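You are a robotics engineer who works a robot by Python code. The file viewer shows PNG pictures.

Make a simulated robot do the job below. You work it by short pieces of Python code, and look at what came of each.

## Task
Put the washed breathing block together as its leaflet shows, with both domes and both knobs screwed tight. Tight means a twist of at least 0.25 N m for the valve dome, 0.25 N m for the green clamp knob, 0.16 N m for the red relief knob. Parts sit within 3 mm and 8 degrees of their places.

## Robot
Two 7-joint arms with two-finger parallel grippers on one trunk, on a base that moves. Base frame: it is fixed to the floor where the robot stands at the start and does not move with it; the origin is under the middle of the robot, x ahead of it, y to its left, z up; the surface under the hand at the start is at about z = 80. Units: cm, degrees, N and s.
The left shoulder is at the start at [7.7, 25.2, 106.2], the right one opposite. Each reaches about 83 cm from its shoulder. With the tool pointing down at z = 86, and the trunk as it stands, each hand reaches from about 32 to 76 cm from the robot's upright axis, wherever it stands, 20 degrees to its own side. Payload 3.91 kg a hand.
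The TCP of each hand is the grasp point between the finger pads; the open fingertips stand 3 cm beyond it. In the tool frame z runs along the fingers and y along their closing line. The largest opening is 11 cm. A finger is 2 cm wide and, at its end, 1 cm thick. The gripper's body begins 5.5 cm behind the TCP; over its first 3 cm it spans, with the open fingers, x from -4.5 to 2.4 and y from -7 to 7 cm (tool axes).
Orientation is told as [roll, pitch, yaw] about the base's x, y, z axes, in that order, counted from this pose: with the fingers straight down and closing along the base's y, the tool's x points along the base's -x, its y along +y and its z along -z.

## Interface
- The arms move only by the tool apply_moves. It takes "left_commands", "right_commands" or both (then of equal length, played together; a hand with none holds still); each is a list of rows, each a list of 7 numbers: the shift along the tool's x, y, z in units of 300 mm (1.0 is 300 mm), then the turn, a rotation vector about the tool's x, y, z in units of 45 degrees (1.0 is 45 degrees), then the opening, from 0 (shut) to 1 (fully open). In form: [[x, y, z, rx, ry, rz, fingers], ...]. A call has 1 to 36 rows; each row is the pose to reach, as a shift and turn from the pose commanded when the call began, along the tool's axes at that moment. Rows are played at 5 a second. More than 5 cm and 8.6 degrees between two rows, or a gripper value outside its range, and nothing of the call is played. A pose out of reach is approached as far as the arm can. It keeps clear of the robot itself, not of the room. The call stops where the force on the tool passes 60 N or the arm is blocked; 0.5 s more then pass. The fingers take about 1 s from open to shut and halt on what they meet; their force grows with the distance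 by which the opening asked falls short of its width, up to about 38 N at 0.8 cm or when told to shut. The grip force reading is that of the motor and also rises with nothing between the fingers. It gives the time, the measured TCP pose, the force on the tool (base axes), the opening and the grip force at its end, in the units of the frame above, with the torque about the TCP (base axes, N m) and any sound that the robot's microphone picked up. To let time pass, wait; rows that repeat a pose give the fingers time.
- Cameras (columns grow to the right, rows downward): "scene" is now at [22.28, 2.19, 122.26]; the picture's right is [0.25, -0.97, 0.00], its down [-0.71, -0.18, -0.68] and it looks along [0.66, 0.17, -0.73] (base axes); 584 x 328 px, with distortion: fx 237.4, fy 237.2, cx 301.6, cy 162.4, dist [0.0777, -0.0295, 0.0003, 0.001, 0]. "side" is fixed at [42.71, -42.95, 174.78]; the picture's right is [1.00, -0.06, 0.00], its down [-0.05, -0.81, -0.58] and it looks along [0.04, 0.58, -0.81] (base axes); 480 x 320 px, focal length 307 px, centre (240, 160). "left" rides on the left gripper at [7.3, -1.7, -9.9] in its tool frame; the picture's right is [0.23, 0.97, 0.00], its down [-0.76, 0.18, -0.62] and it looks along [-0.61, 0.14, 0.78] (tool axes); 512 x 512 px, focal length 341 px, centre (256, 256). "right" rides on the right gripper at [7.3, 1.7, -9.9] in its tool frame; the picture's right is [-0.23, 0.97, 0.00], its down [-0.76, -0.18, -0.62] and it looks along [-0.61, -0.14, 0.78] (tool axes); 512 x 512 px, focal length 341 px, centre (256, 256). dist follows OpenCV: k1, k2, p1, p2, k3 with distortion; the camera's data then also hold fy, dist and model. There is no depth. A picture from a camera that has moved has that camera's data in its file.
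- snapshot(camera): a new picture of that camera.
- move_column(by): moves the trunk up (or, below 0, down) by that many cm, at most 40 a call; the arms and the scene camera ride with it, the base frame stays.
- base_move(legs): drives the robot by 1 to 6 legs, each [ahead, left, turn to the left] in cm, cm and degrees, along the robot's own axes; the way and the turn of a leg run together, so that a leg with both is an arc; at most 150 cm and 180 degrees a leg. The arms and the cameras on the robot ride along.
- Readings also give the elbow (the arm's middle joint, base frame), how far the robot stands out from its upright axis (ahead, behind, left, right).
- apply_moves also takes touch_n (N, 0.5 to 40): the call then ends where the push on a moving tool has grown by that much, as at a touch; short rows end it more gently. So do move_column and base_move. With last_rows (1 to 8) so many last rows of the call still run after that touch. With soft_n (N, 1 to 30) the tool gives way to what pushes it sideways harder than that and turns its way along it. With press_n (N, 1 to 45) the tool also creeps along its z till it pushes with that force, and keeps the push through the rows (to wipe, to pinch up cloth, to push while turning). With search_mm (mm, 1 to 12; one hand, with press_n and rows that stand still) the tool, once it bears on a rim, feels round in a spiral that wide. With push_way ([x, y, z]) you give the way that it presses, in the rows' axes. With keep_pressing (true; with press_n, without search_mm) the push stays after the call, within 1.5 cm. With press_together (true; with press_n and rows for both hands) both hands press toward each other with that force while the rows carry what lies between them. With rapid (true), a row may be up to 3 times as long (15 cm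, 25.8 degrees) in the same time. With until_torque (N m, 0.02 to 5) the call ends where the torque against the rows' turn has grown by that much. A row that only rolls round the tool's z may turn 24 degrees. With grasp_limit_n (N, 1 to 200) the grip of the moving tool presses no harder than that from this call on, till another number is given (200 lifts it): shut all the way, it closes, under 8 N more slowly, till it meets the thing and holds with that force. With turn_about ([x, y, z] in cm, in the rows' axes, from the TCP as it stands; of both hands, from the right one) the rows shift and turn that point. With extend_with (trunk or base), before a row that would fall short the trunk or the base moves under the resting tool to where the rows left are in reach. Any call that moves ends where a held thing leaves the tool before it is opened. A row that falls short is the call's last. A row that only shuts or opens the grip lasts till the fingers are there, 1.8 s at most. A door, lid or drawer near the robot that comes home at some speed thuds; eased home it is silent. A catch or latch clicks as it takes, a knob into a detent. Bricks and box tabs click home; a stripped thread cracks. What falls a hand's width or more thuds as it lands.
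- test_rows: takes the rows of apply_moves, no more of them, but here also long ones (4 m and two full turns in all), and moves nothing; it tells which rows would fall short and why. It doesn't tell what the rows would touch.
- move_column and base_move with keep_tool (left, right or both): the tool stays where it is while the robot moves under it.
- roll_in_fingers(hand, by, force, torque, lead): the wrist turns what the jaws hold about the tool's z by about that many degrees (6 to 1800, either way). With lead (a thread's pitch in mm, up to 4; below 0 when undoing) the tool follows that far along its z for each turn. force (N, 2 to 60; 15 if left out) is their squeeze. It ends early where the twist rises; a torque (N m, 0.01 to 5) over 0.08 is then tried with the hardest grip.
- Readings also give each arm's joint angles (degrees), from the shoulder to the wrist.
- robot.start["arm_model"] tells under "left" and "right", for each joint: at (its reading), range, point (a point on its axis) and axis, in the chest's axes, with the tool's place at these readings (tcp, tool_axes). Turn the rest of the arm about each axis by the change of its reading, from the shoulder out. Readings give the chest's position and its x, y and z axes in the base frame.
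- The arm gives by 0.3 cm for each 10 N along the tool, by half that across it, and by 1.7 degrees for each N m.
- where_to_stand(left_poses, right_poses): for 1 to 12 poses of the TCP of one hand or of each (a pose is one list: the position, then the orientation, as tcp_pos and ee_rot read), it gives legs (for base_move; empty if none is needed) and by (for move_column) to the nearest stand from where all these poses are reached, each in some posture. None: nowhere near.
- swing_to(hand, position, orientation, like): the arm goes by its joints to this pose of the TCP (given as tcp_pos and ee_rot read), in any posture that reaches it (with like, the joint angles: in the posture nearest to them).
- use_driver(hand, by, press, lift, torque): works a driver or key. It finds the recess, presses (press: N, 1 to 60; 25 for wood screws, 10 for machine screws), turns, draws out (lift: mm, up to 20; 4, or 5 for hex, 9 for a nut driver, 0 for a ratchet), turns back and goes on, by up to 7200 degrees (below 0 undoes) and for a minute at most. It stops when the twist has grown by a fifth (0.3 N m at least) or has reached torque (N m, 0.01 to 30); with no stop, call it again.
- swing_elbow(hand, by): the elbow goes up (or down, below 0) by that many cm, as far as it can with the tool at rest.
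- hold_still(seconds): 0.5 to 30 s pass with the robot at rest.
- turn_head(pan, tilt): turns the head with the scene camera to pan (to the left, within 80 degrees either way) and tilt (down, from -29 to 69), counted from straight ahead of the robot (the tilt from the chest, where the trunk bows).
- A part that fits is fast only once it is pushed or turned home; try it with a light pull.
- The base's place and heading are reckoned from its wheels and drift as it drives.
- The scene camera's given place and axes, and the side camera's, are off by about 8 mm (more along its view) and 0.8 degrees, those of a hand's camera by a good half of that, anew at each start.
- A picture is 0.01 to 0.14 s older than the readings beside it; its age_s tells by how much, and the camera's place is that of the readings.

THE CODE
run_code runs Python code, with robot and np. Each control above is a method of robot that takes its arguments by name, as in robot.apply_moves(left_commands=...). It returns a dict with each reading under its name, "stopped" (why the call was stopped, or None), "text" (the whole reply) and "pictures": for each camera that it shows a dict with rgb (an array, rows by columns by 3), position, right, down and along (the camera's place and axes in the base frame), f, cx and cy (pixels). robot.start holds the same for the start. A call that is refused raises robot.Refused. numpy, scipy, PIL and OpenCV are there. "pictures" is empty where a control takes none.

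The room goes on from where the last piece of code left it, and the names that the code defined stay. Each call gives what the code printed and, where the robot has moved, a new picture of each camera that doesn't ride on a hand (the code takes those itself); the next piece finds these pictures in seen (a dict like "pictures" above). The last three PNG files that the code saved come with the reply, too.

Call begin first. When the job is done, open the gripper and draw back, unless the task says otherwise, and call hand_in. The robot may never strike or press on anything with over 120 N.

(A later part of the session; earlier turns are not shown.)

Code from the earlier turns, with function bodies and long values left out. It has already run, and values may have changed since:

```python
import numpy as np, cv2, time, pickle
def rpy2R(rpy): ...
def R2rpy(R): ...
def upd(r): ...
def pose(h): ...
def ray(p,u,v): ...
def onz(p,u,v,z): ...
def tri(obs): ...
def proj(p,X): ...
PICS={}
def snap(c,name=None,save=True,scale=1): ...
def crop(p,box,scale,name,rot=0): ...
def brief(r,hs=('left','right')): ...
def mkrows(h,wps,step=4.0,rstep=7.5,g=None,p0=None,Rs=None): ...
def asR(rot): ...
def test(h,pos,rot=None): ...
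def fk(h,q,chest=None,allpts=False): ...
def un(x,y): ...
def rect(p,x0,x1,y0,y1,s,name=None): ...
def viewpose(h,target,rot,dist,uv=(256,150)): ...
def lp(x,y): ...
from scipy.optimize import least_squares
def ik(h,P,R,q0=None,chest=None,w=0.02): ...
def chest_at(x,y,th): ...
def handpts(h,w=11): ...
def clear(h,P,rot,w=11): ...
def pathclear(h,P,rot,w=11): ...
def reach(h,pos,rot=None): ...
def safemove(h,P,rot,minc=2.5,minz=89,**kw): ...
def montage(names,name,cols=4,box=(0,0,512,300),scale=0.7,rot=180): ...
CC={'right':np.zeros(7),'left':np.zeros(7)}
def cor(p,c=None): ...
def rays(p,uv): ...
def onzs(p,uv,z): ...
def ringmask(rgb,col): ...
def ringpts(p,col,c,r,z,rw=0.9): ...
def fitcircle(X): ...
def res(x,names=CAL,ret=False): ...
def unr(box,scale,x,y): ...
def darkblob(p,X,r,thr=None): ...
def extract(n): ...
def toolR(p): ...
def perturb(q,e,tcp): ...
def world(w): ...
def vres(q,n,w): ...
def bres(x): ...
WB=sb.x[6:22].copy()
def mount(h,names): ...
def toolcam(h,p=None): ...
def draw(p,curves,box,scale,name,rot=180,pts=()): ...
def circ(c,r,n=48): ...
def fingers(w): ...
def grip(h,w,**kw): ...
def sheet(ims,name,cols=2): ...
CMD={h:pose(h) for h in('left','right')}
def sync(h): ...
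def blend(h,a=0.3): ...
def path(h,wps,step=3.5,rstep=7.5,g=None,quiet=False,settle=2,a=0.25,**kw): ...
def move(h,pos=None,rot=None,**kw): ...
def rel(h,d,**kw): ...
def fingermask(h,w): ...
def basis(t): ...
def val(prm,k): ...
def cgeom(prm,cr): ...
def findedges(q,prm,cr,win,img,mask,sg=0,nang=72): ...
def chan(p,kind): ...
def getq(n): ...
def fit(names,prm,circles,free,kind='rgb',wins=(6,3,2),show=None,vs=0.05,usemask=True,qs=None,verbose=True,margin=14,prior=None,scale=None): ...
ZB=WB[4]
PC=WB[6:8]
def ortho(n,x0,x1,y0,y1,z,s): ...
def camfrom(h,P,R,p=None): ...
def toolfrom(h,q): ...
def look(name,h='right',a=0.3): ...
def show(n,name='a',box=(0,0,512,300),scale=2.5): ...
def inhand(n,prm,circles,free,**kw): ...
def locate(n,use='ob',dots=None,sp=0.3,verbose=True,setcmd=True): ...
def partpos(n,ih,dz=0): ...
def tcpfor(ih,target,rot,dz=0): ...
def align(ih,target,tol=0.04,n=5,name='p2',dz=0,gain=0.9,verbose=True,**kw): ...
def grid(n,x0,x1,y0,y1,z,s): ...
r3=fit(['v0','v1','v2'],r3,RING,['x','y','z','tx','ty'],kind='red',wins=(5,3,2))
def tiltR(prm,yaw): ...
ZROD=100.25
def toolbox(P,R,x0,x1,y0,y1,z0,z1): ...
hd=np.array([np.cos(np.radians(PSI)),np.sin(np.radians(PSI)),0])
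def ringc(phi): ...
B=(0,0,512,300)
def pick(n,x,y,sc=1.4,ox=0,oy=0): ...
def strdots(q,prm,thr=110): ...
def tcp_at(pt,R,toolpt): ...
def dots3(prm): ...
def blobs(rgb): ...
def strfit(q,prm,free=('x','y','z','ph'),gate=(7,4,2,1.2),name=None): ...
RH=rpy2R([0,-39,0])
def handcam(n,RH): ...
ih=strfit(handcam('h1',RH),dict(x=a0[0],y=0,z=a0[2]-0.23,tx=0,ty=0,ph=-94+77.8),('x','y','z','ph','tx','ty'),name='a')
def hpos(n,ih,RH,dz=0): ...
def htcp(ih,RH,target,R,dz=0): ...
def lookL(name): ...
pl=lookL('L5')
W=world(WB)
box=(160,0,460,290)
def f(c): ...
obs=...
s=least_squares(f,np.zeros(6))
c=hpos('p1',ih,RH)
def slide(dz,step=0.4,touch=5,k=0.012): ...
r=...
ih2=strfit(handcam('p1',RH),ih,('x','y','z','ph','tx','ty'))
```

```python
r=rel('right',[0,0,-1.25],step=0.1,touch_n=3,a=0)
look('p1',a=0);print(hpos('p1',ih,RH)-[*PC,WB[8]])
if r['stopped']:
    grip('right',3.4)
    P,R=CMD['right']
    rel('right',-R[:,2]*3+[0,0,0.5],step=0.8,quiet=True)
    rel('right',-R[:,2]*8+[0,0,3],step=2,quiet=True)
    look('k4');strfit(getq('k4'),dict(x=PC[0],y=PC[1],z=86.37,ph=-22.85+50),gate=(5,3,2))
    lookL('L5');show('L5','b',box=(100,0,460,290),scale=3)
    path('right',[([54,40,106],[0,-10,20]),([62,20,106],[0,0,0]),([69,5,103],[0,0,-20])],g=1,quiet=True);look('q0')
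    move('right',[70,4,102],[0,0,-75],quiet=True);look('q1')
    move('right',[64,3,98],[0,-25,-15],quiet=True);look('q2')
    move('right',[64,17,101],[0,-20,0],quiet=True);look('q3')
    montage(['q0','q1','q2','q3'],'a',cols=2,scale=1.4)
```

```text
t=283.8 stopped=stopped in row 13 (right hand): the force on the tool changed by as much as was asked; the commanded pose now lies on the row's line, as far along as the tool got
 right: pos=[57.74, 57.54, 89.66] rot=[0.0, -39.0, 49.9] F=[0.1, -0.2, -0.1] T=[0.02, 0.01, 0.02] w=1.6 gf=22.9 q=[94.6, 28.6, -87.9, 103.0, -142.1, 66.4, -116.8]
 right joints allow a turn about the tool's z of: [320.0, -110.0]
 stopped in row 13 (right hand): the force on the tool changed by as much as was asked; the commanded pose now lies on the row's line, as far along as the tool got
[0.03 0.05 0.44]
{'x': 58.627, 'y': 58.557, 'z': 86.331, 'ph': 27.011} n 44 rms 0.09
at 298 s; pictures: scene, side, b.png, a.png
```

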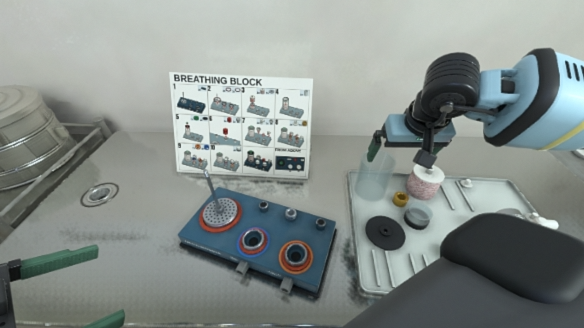

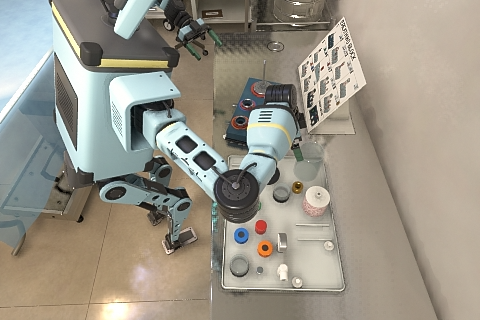

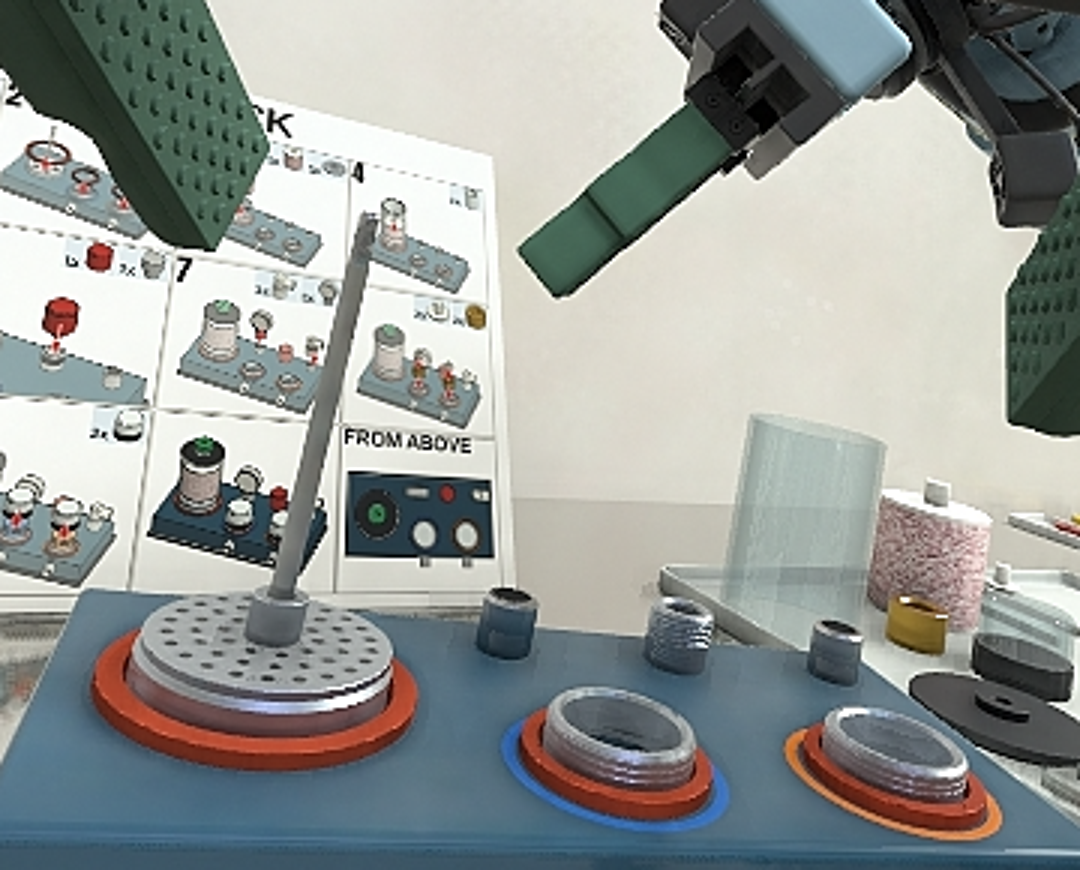

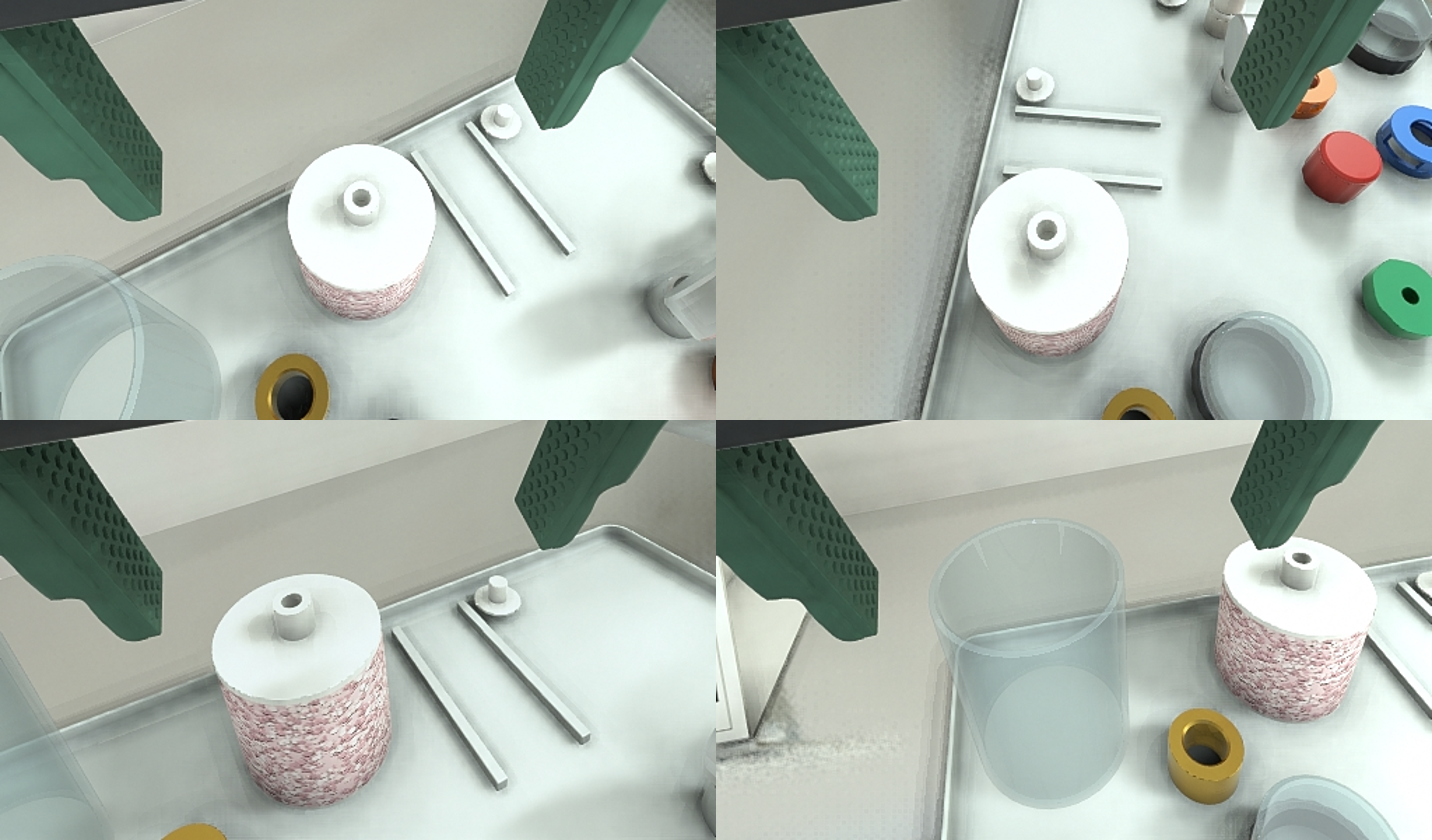

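```python
CART=[('ro',0,'far',-1,'gray'),('rh','h','far',0,'gray'),('ri','h','all',1,'gray'),('rb','t','near',0,'red')]
ca=fit(['q0','q1','q2','q3'],dict(x=71.05,y=3.37,z=88.3,ro=3.8,rh=0.88,ri=0.48,h=1.55,rb=3.75,t=-7.95),CART[:1]+CART[2:3],['x','y','z','ro','ri','h'],wins=(6,3,2))
ca=fit(['q0','q1','q2','q3'],ca,CART,['x','y','z','ro','ri','h','rh','rb','t'],wins=(3,2),show='a',prior={'rb':0.05})
g0=tri([pick('q3',1028,587,ox=716,oy=420),(getq('t2'),*unr(B,0.95,1143-972,88))]);print(g0)
GL=[('ro',0,'all',0),('ri',0,'all',0),('ro','t','near',0)]
gl=fit(['q3','t2','q0'],dict(x=g0[0][0],y=g0[0][1],z=g0[0][2],ro=4.55,ri=4.2,t=80.35-g0[0][2]),GL,['x','y','z','ro','ri','t'],wins=(4,2,1.5),show='b')
```

```text
{'x': 71.229, 'y': 3.362, 'z': 87.887, 'ro': 3.888, 'rh': 0.88, 'ri': 0.47, 'h': 1.605, 'rb': 3.75, 't': -7.95} n [116, 119, 112, 99] medres px 0.1 maxoff 0.08
{'x': 71.204, 'y': 3.38, 'z': 87.941, 'ro': 3.879, 'rh': 0.886, 'ri': 0.469, 'h': 1.601, 'rb': 3.891, 't': -7.275} n [176, 174, 134, 122] medres px 0.12 maxoff 0.08
(array([70.85, 18.26, 92.06]), [0.05, 0.05])
{'x': 70.926, 'y': 18.18, 'z': 92.32, 'ro': 4.327, 'ri': 4.244, 't': -11.972} n [120, 122, 31] medres px 0.42 maxoff 0.04
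at 298 s; pictures: a.png, b.png
```

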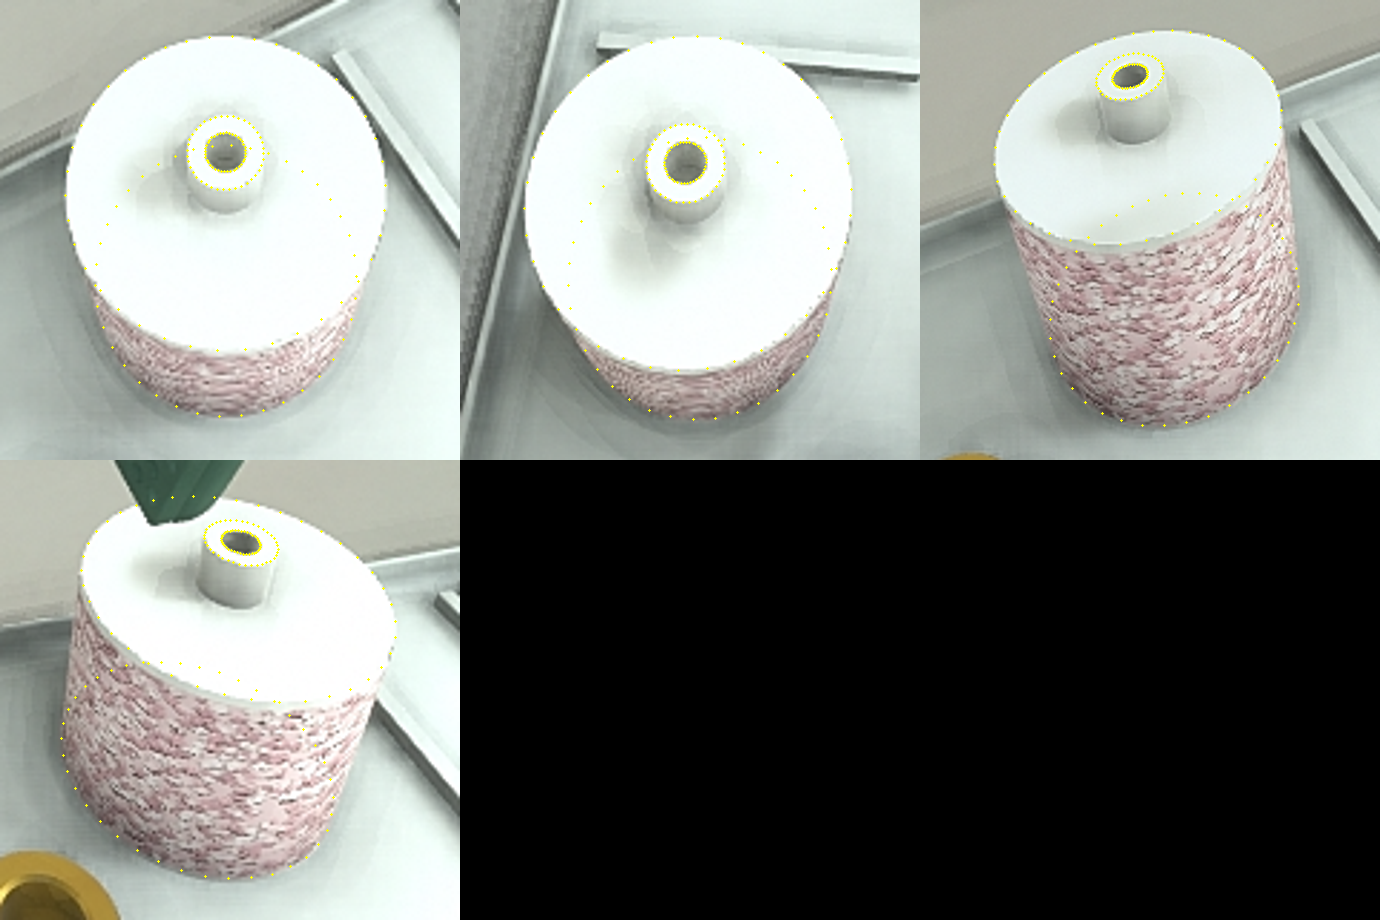

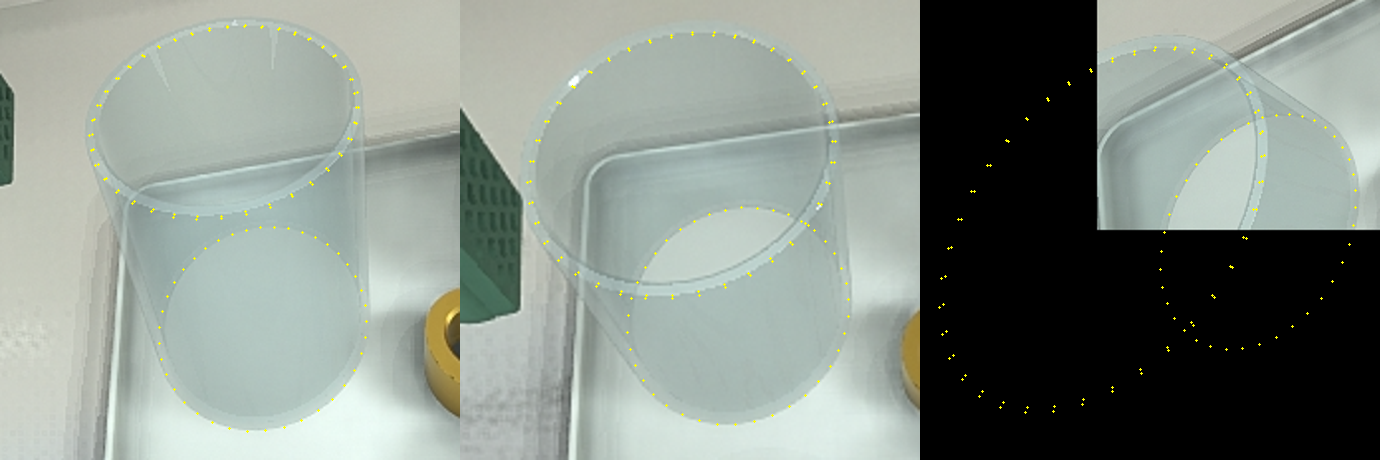

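```python
yw=[0,0,-20]
path('right',[([66,8,101],yw),([ca['x'],ca['y'],94],yw)],g=9.6/11,quiet=True)
grip('right',9.6)
look('g');ca2=fit(['g'],ca,CART[:1]+CART[2:3],['x','y','z'],wins=(6,3,2),vs=0.001)
move('right',[ca2['x'],ca2['y'],ca['z']-1.6+3],yw,step=0.6,touch_n=3)
look('g');ca2=fit(['g'],ca,CART[:1]+CART[2:3],['x','y','z'],wins=(6,3,2),vs=0.001);print(PICS['g']['P']);show('g')
```

```text
{'x': 71.3, 'y': 3.317, 'z': 87.822, 'ro': 3.879, 'rh': 0.886, 'ri': 0.469, 'h': 1.601, 'rb': 3.891, 't': -7.275} n [120] medres px 0.17 maxoff 0.0
t=302.9 stopped=None
 right: pos=[71.3, 3.24, 89.08] rot=[0.0, -0.1, -19.8] F=[0.0, 0.4, -0.1] T=[0.0, 0.0, 0.0] w=9.57 gf=0.1 q=[85.0, 85.7, -73.5, 89.3, -92.1, 77.7, -126.2]
 left_mean force: [-0.38, -0.05, -0.25]
 right_mean force: [0.14, -0.22, -0.02]
 right joints allow a turn about the tool's z of: [290.0, -40.0]
{'x': 71.249, 'y': 3.31, 'z': 87.952, 'ro': 3.879, 'rh': 0.886, 'ri': 0.469, 'h': 1.601, 'rb': 3.891, 't': -7.275} n [108] medres px 0.2 maxoff 0.0
[71.29  3.29 89.23]
at 303 s; pictures: scene, side, a.png
```

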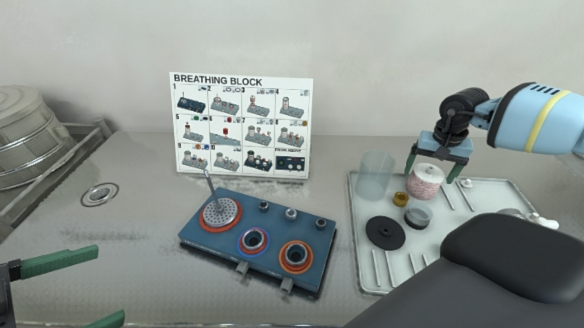

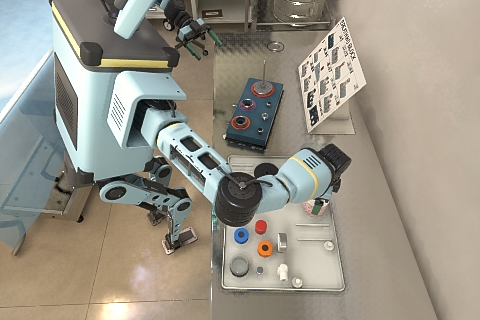

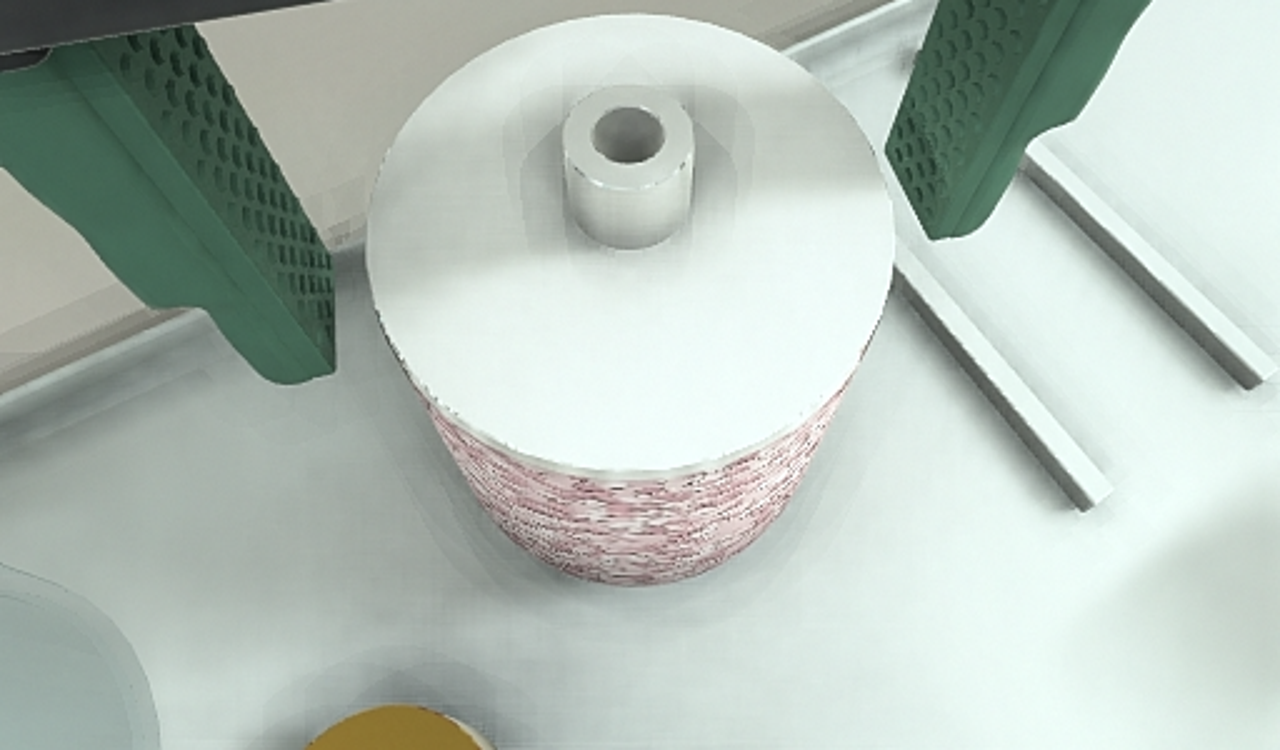

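```python
rel('right',[-0.03,0.02,0.1],quiet=True,a=0)
r=grip('right',0,grasp_limit_n=22);brief(r,('right',))
look('h0',a=0);Rg=PICS['h0']['R'];print('rpy at grasp',R2rpy(Rg))
r=rel('right',[0,0,2],step=0.5)
rel('right',[0,0,14],step=2.5,quiet=True)
look('h1');ih=inhand('h1',dict(ca,x=0,y=0,z=-1.35,tx=0,ty=0),[('ro',0,'far',0,'gray'),('ri','h','all',1,'gray'),('rb','t','near',0,'red')],['x','y','z','tx','ty'],wins=(5,3,2),show='a')
Rt=rpy2R([0,0,45])
path('right',[([68,15,111],[0,0,0]),([61,42,113],[0,0,30]),(tcpfor(ih,[*PC,ZROD+7.6+2.5],Rt),Rt)],step=2.5)
look('p1');print(partpos('p1',ih,-7.6)-[*PC,ZROD]);show('p1','b')
pl=lookL('L5');c=partpos('p1',ih,-7.6);c1=partpos('p1',ih)
draw(pl['best'],[circ(c,3.88),circ(c1,3.88),circ([*PC,ZROD],0.39,24)],(270,170,400,310),8,'c')
```

```text
t=305.5 stopped=None
 right: pos=[71.22, 3.32, 89.28] rot=[0.0, -0.2, -19.8] F=[0.5, 0.0, -0.1] T=[0.04, -0.12, -0.01] w=7.64 gf=22.8 q=[85.0, 85.9, -73.4, 89.5, -92.1, 77.7, -126.1]
 left_mean force: [-0.04, -0.05, -0.02]
 right_mean force: [-0.05, -0.21, -0.02]
 right joints allow a turn about the tool's z of: [290.0, -40.0]
rpy at grasp [ -0.02  -0.13 -19.84]
t=306.9 stopped=None
 right: pos=[71.26, 3.29, 91.27] rot=[0.0, -0.1, -19.8] F=[0.0, -0.1, -4.6] T=[0.01, -0.05, 0.01] w=7.64 gf=22.9 q=[86.4, 86.5, -71.6, 90.2, -91.8, 80.9, -126.2]
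 left_mean force: [0.11, 0.05, 0.1]
 right_mean force: [-0.24, -0.23, -5.2]
 right joints allow a turn about the tool's z of: [290.0, -40.0]
{'x': -0.018, 'y': -0.045, 'z': -1.304, 'ro': 3.879, 'rh': 0.886, 'ri': 0.469, 'h': 1.601, 'rb': 3.891, 't': -7.275, 'tx': 0.004, 'ty': 0.002} n [121] medres px 0.16 maxoff 0.0
t=314.2 stopped=None
 right: pos=[58.7, 58.39, 111.56] rot=[0.2, 0.0, 44.9] F=[0.1, -0.3, -5.3] T=[0.01, -0.04, 0.01] w=7.64 gf=23.0 q=[127.3, 10.4, -86.8, 63.5, -80.4, 100.7, -140.2]
 left_mean force: [-0.2, -0.48, -0.04]
 right_mean force: [0.24, 0.64, -5.31]
 right joints allow a turn about the tool's z of: [320.0, -30.0]
[ 0.02 -0.07  2.47]
at 314 s; pictures: scene, side, a.png, b.png, c.png
```

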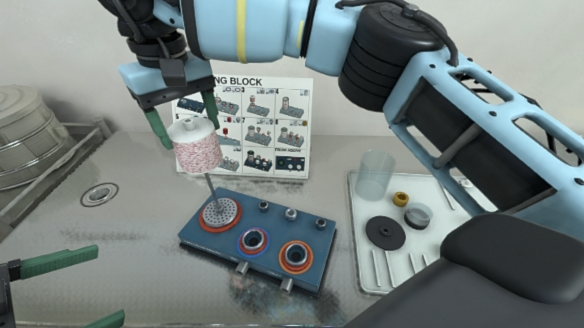

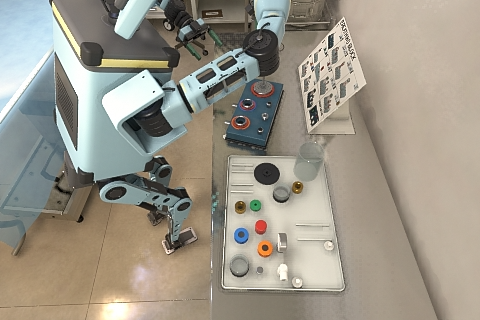

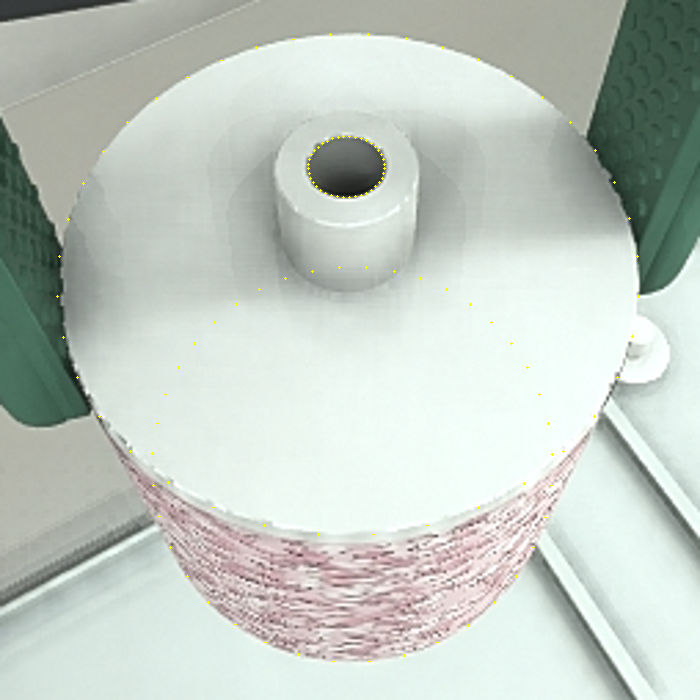

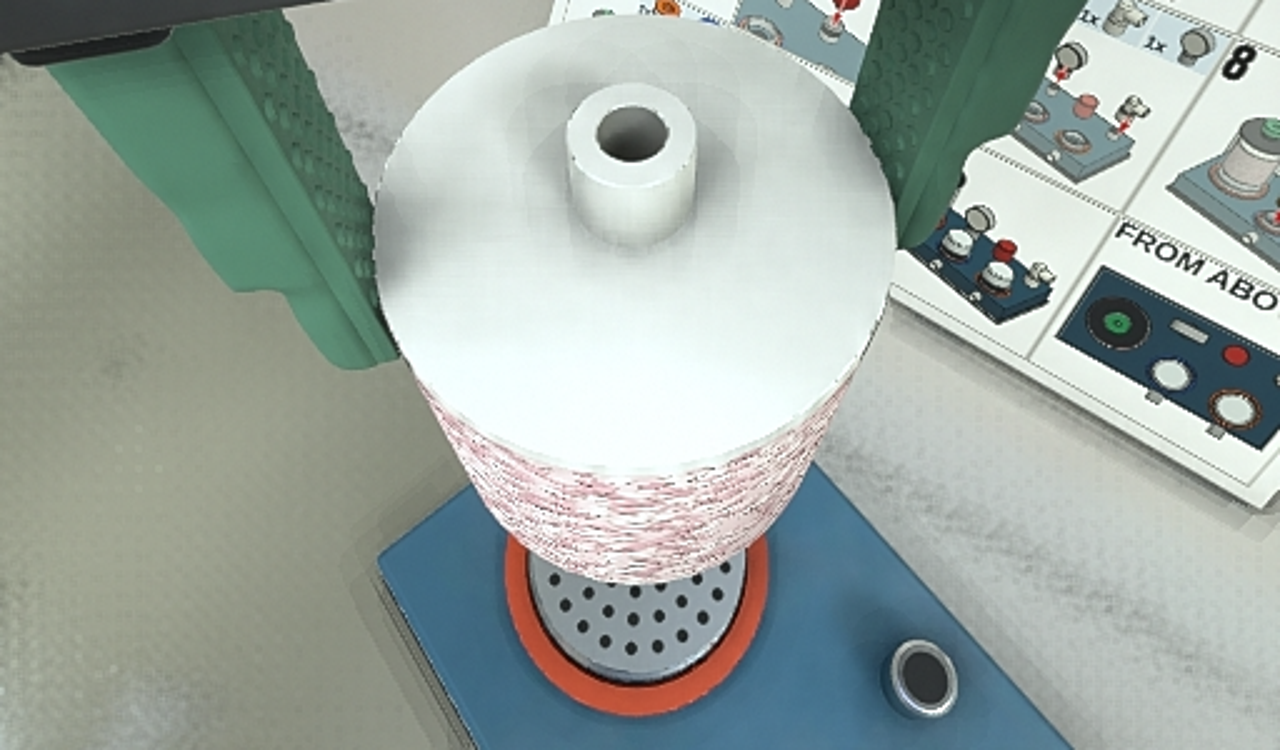

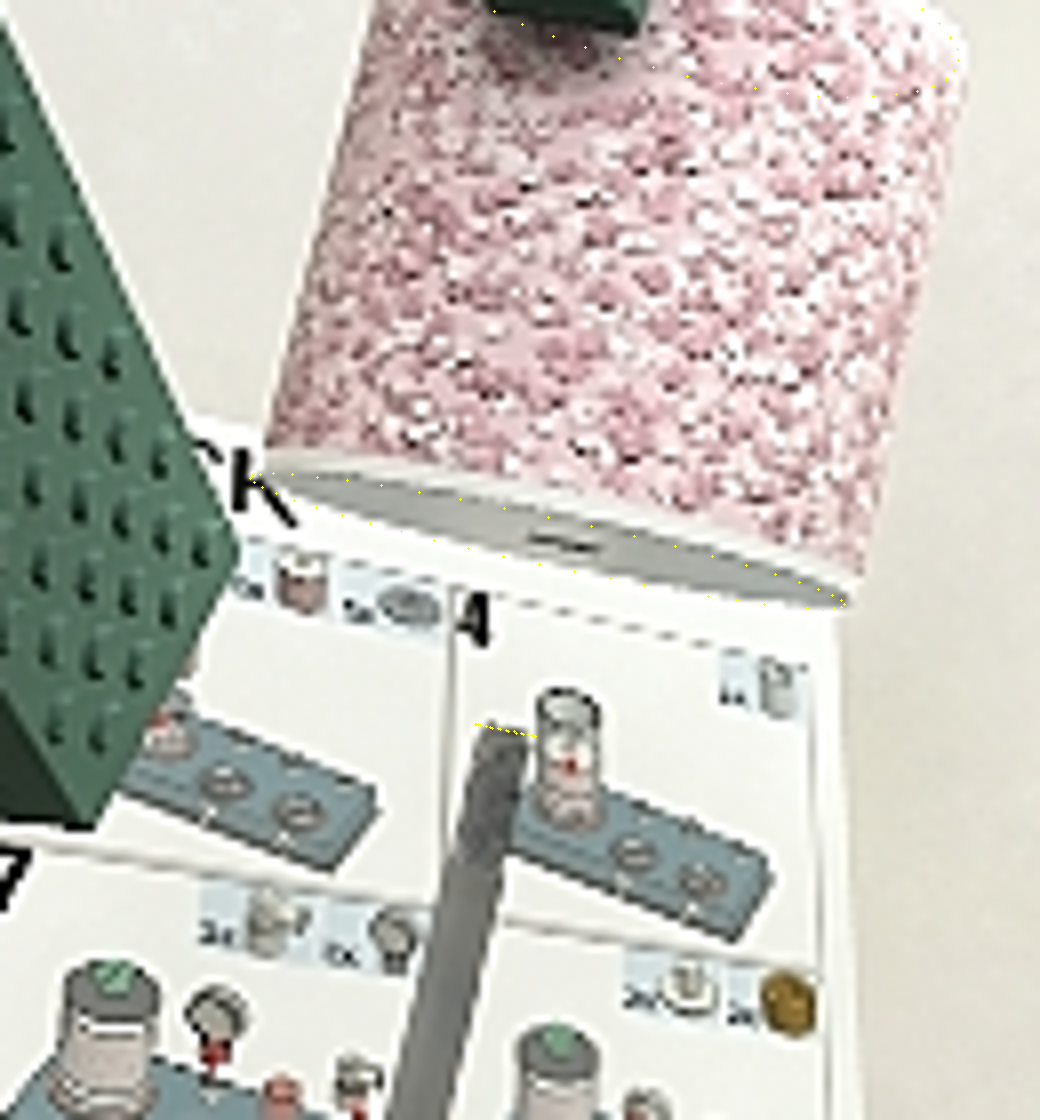

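```python
STP=dict(x=58.6,y=58.5,z=86.35,ph=27.0)
move('right',tcpfor(ih,[*PC,ZROD+7.6+0.8],Rt)+hd*0.08,Rt,step=0.6,touch_n=3,a=0)
look('p1',a=0);locate('p1');print(partpos('p1',ih,-7.6)-[*PC,ZROD])
fit(['p1'],dict(r3,x=PC[0],y=PC[1],z=ZB+0.4,tx=0,ty=0,t=-0.3),[('ro','t','near',-1)],['x','y'],kind='red',wins=(4,2),vs=0.001)
pl=lookL('L5');c=partpos('p1',ih,-7.6)
draw(pl['best'],[circ(c,3.88),circ([*PC,ZROD],0.39,24),np.array([[*PC,92],[*PC,103]])],(290,185,385,255),12,'c')
```

```text
t=315.4 stopped=None
 right: pos=[58.73, 58.69, 110.05] rot=[0.1, 0.0, 44.9] F=[-0.3, 0.4, -6.3] T=[0.0, 0.01, -0.04] w=7.64 gf=22.3 q=[125.9, 10.6, -87.4, 64.4, -81.2, 99.3, -139.8]
 left_mean force: [0.02, 0.1, 0.11]
 right_mean force: [-0.41, -0.26, -5.28]
 right joints allow a turn about the tool's z of: [320.0, -30.0]
locate p1 shift [ 0.04 -0.    0.01] rot [-0. -0.  0.] {} ['g'] res 0.01
[0.07 0.04 0.81]
{'x': 58.579, 'y': 58.435, 'z': np.float64(85.221), 'ro': 4.988, 'ri': 4.133, 't': -0.3, 'tx': 0, 'ty': 0} n [16] medres px 0.08 maxoff 0.0
at 315 s; pictures: scene, side, c.png
```

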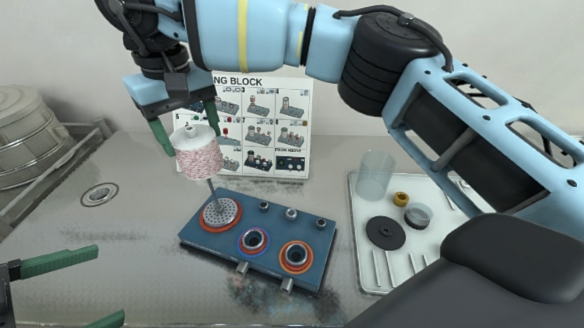

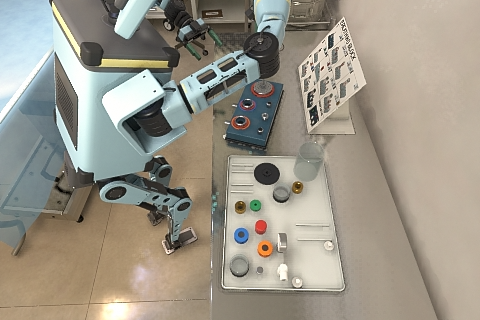

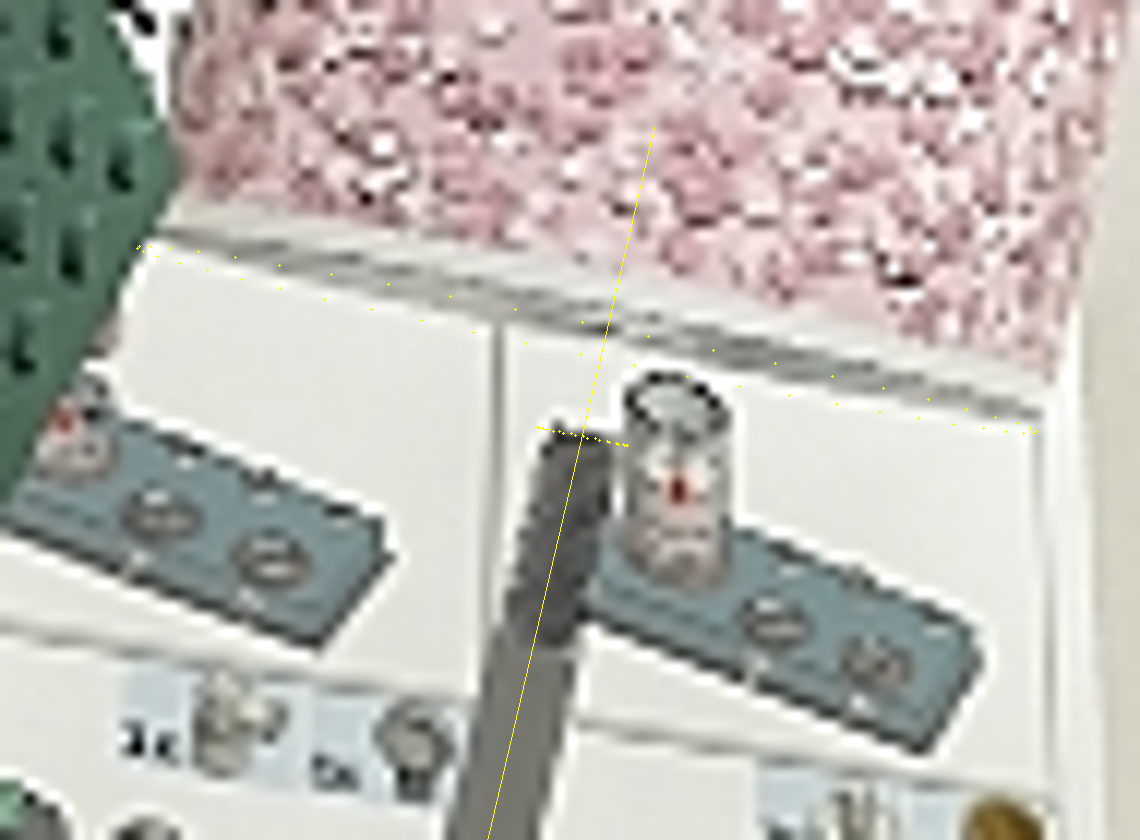

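```python
r=slide(-2.5,step=0.15,touch=3)
if not r['stopped']: r=slide(-4,step=0.3,touch=4)
if not r['stopped']: r=slide(-3.5,step=0.3,touch=4)
if not r['stopped']: r=slide(-2.6,step=0.3,touch=4)
look('p1',a=0);print(partpos('p1',ih,-7.5)-[*PC,0]);show('p1','a')
lookL('L5');show('L5','b',box=(100,0,460,290),scale=3)
```

```text
t=319.6 stopped=None
 right: pos=[58.72, 58.64, 107.66] rot=[0.2, 0.1, 44.9] F=[-0.4, -0.9, -5.2] T=[-0.03, 0.02, -0.01] w=7.64 gf=23.4 q=[123.7, 11.3, -88.2, 66.2, -82.5, 97.2, -139.1]
 left_mean force: [-0.11, 0.25, 0.18]
 right_mean force: [-0.72, -0.59, -5.46]
 right joints allow a turn about the tool's z of: [330.0, -30.0]
t=323.2 stopped=None
 right: pos=[58.56, 58.51, 103.48] rot=[0.3, 0.1, 44.9] F=[-1.1, 1.0, -5.8] T=[0.06, 0.11, -0.03] w=7.64 gf=22.7 q=[120.3, 12.3, -90.4, 68.6, -84.1, 93.1, -138.2]
 left_mean force: [0.0, -0.26, -0.14]
 right_mean force: [-1.41, 0.45, -5.32]
 right joints allow a turn about the tool's z of: [310.0, -30.0]
t=326.6 stopped=stopped in row 14 (right hand): the force on the tool changed by as much as was asked; the commanded pose now lies on the row's line, as far along as the tool got
 right: pos=[58.64, 58.66, 100.15] rot=[0.1, 0.0, 44.9] F=[-1.8, -0.8, -6.0] T=[-0.03, 0.02, 0.01] w=7.64 gf=22.5 q=[117.4, 12.4, -91.8, 69.3, -86.2, 90.3, -137.8]
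 left_mean force: [-0.36, -0.39, -0.43]
 right_mean force: [-2.25, -0.77, -4.62]
 right joints allow a turn about the tool's z of: [310.0, -30.0]
 stopped in row 14 (right hand): the force on the tool changed by as much as was asked; the commanded pose now lies on the row's line, as far along as the tool got
[ 0.04  0.14 91.35]
at 327 s; pictures: scene, side, a.png, b.png
```

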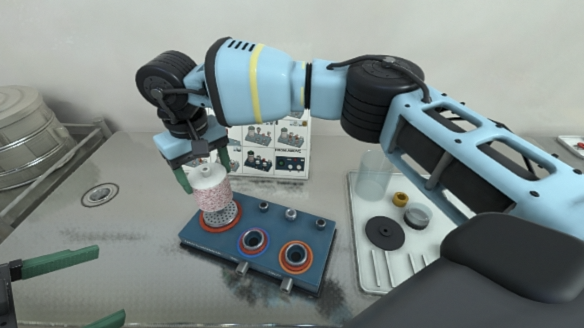

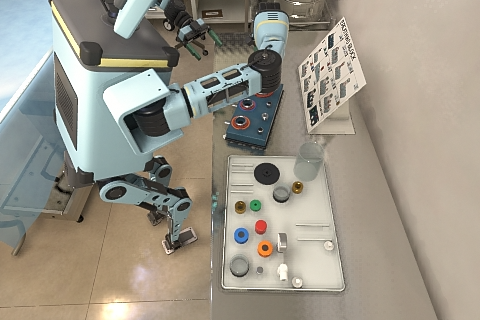

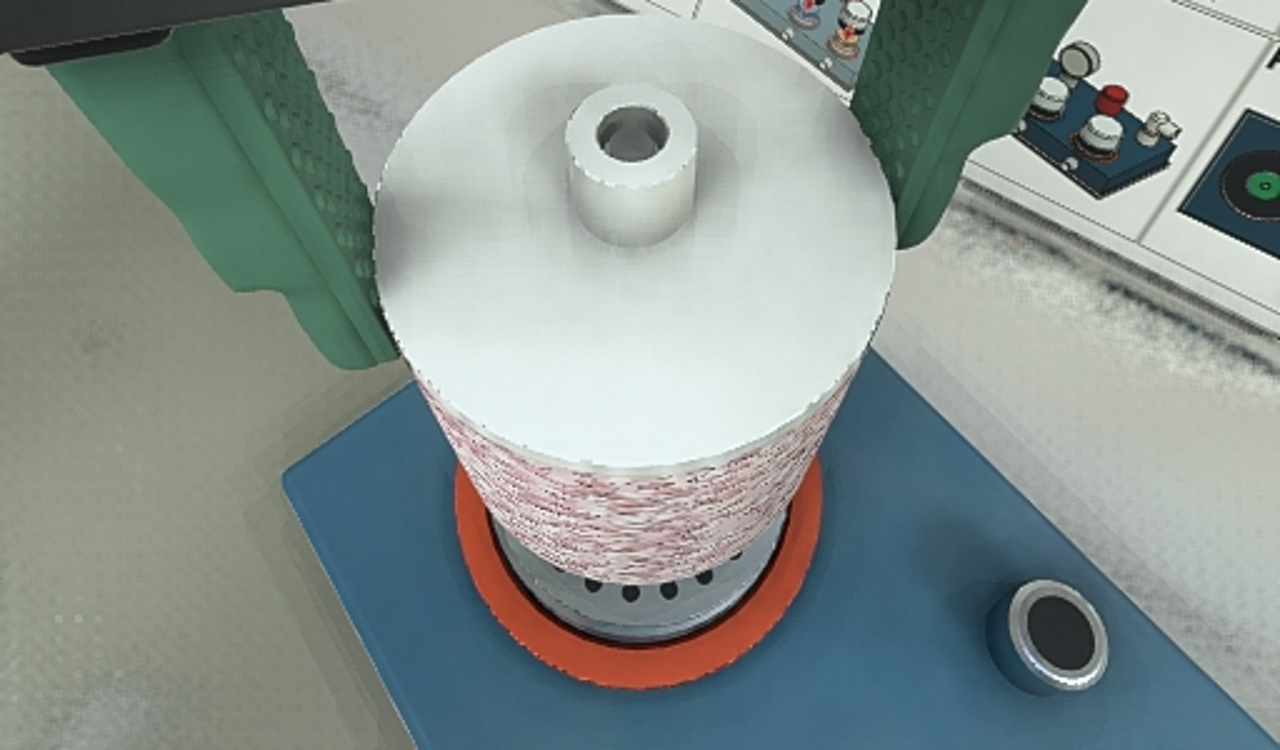

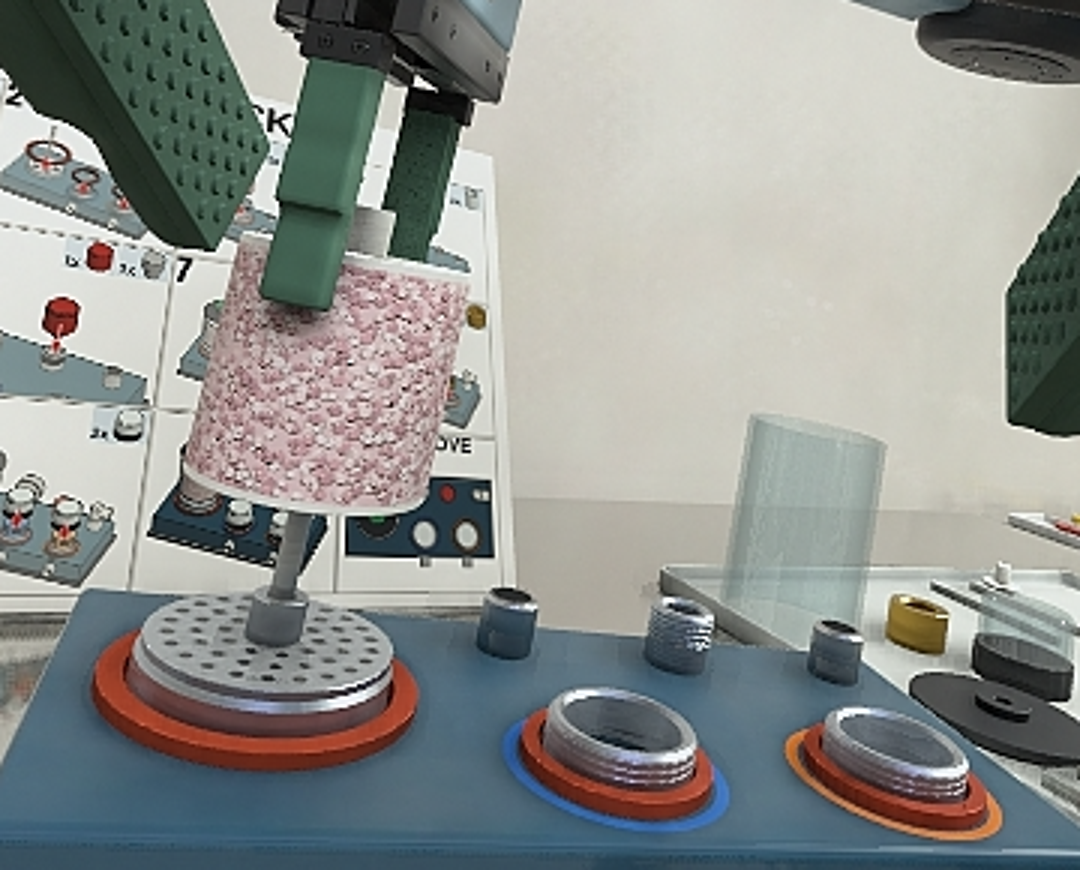

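```python
rel('right',[-0.05,-0.03,0],quiet=True,a=0)
r=slide(-3.0,step=0.25,touch=6)
r=rel('right',[0,0,-1.2],step=0.1,touch_n=5,a=0)
r=upd(robot.hold_still(seconds=0.5));print(r['right_mean force'])
look('p1',a=0);print(partpos('p1',ih,-7.5)-[*PC,0])
lookL('L5');show('L5','b',box=(100,0,460,290),scale=3)
```

```text
t=330.5 stopped=None
 right: pos=[58.62, 58.47, 97.09] rot=[0.2, 0.0, 44.9] F=[-0.5, 1.3, -5.3] T=[0.0, 0.01, -0.01] w=7.64 gf=22.7 q=[114.7, 12.7, -92.9, 69.8, -88.0, 87.7, -137.6]
 left_mean force: [0.05, 0.05, 0.24]
 right_mean force: [-0.49, 0.4, -5.32]
 right joints allow a turn about the tool's z of: [310.0, -30.0]
t=332.9 stopped=stopped in row 10 (right hand): the force on the tool changed by as much as was asked; the commanded pose now lies on the row's line, as far along as the tool got
 right: pos=[58.73, 58.66, 96.5] rot=[0.1, 0.0, 44.9] F=[-0.2, -0.4, -4.7] T=[0.02, 0.02, 0.01] w=7.64 gf=23.0 q=[114.2, 12.6, -93.1, 69.8, -88.3, 87.3, -137.5]
 right joints allow a turn about the tool's z of: [310.0, -30.0]
 stopped in row 10 (right hand): the force on the tool changed by as much as was asked; the commanded pose now lies on the row's line, as far along as the tool got
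[-0.18, 0.42, -4.99]
[ 0.13  0.14 87.7 ]
at 333 s; pictures: scene, side, b.png
```

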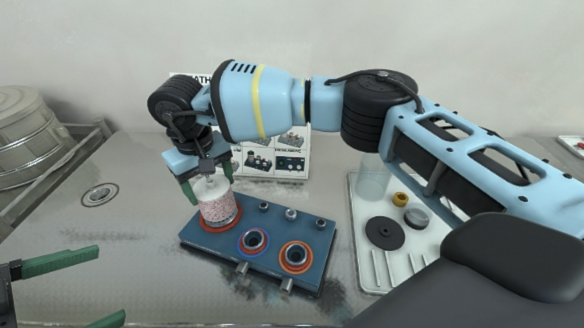

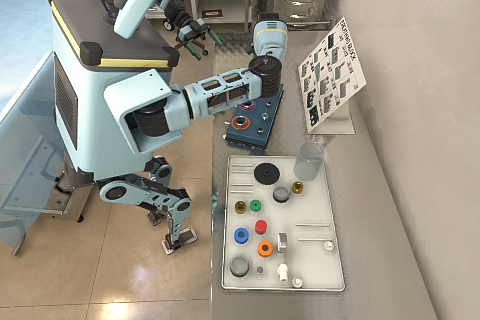

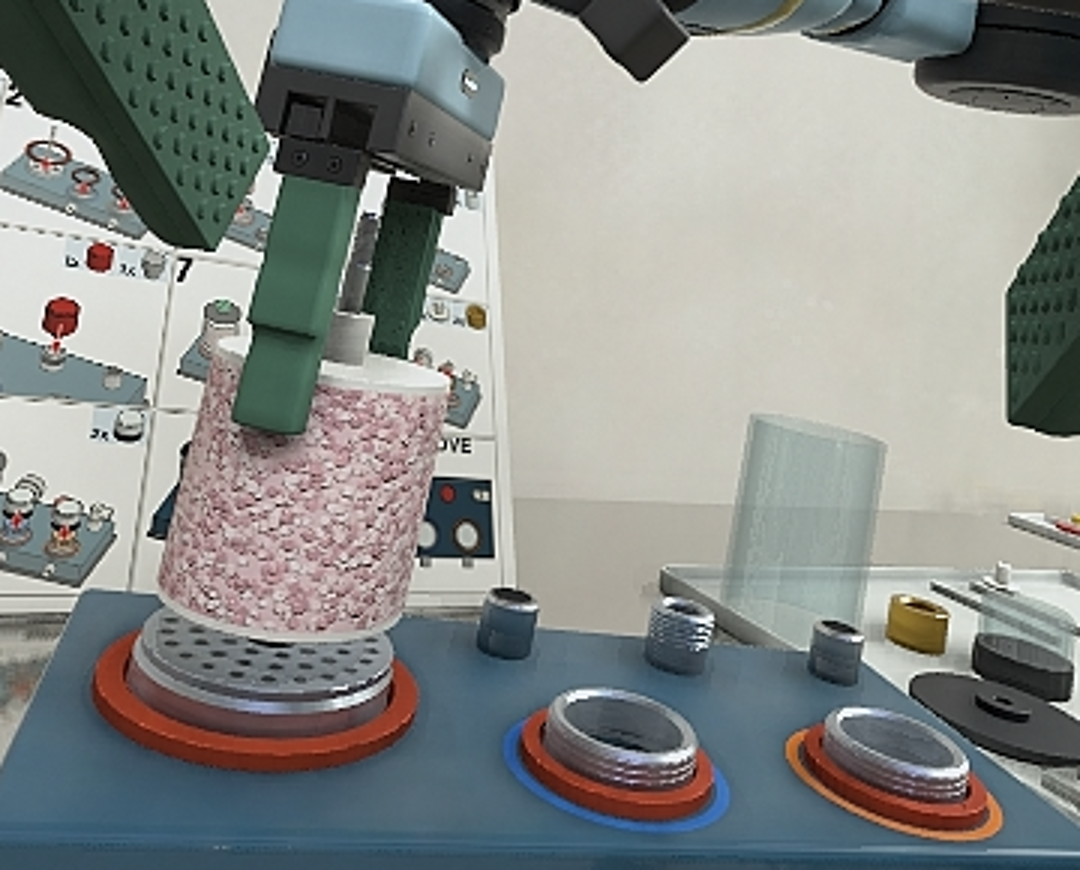

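```python
r=rel('right',[0,0,-0.1],a=0)
grip('right',10)
rel('right',[0,0,10],step=2,quiet=True)
look('k5');locate('k5');cs=fit(['k5'],dict(ca,x=PC[0],y=PC[1],z=95.15),[('ro',0,'far',0,'gray')],['x','y','z'],wins=(5,3,2),vs=0.001)
path('right',[([62,40,108],[0,0,20]),([66,19,106],[0,0,0])],g=1,quiet=True);look('w0')
move('right',[70,19,104],[0,0,-60],quiet=True);look('w1')
move('right',[70.9,18.2,98],[0,0,-20],quiet=True);look('w2')
montage(['k5','w0','w1','w2'],'a',cols=2,scale=1.4)
```

```text
t=334.1 stopped=None
 right: pos=[58.77, 58.67, 96.5] rot=[0.1, 0.0, 44.9] F=[-0.2, -0.2, -1.1] T=[-0.02, 0.02, 0.0] w=7.64 gf=22.6 q=[114.2, 12.5, -93.1, 69.6, -88.4, 87.3, -137.6]
 left_mean force: [0.05, 0.11, -0.13]
 right_mean force: [-0.53, -0.27, -2.5]
 right joints allow a turn about the tool's z of: [310.0, -30.0]
locate k5 shift [ 0.04 -0.07  0.03] rot [-0. -0.  0.] {} ['g'] res 0.01
{'x': 58.652, 'y': 58.412, 'z': 95.165, 'ro': 3.879, 'rh': 0.886, 'ri': 0.469, 'h': 1.601, 'rb': 3.891, 't': -7.275} n [48] medres px 0.09 maxoff 0.0
at 344 s; pictures: scene, side, a.png
```

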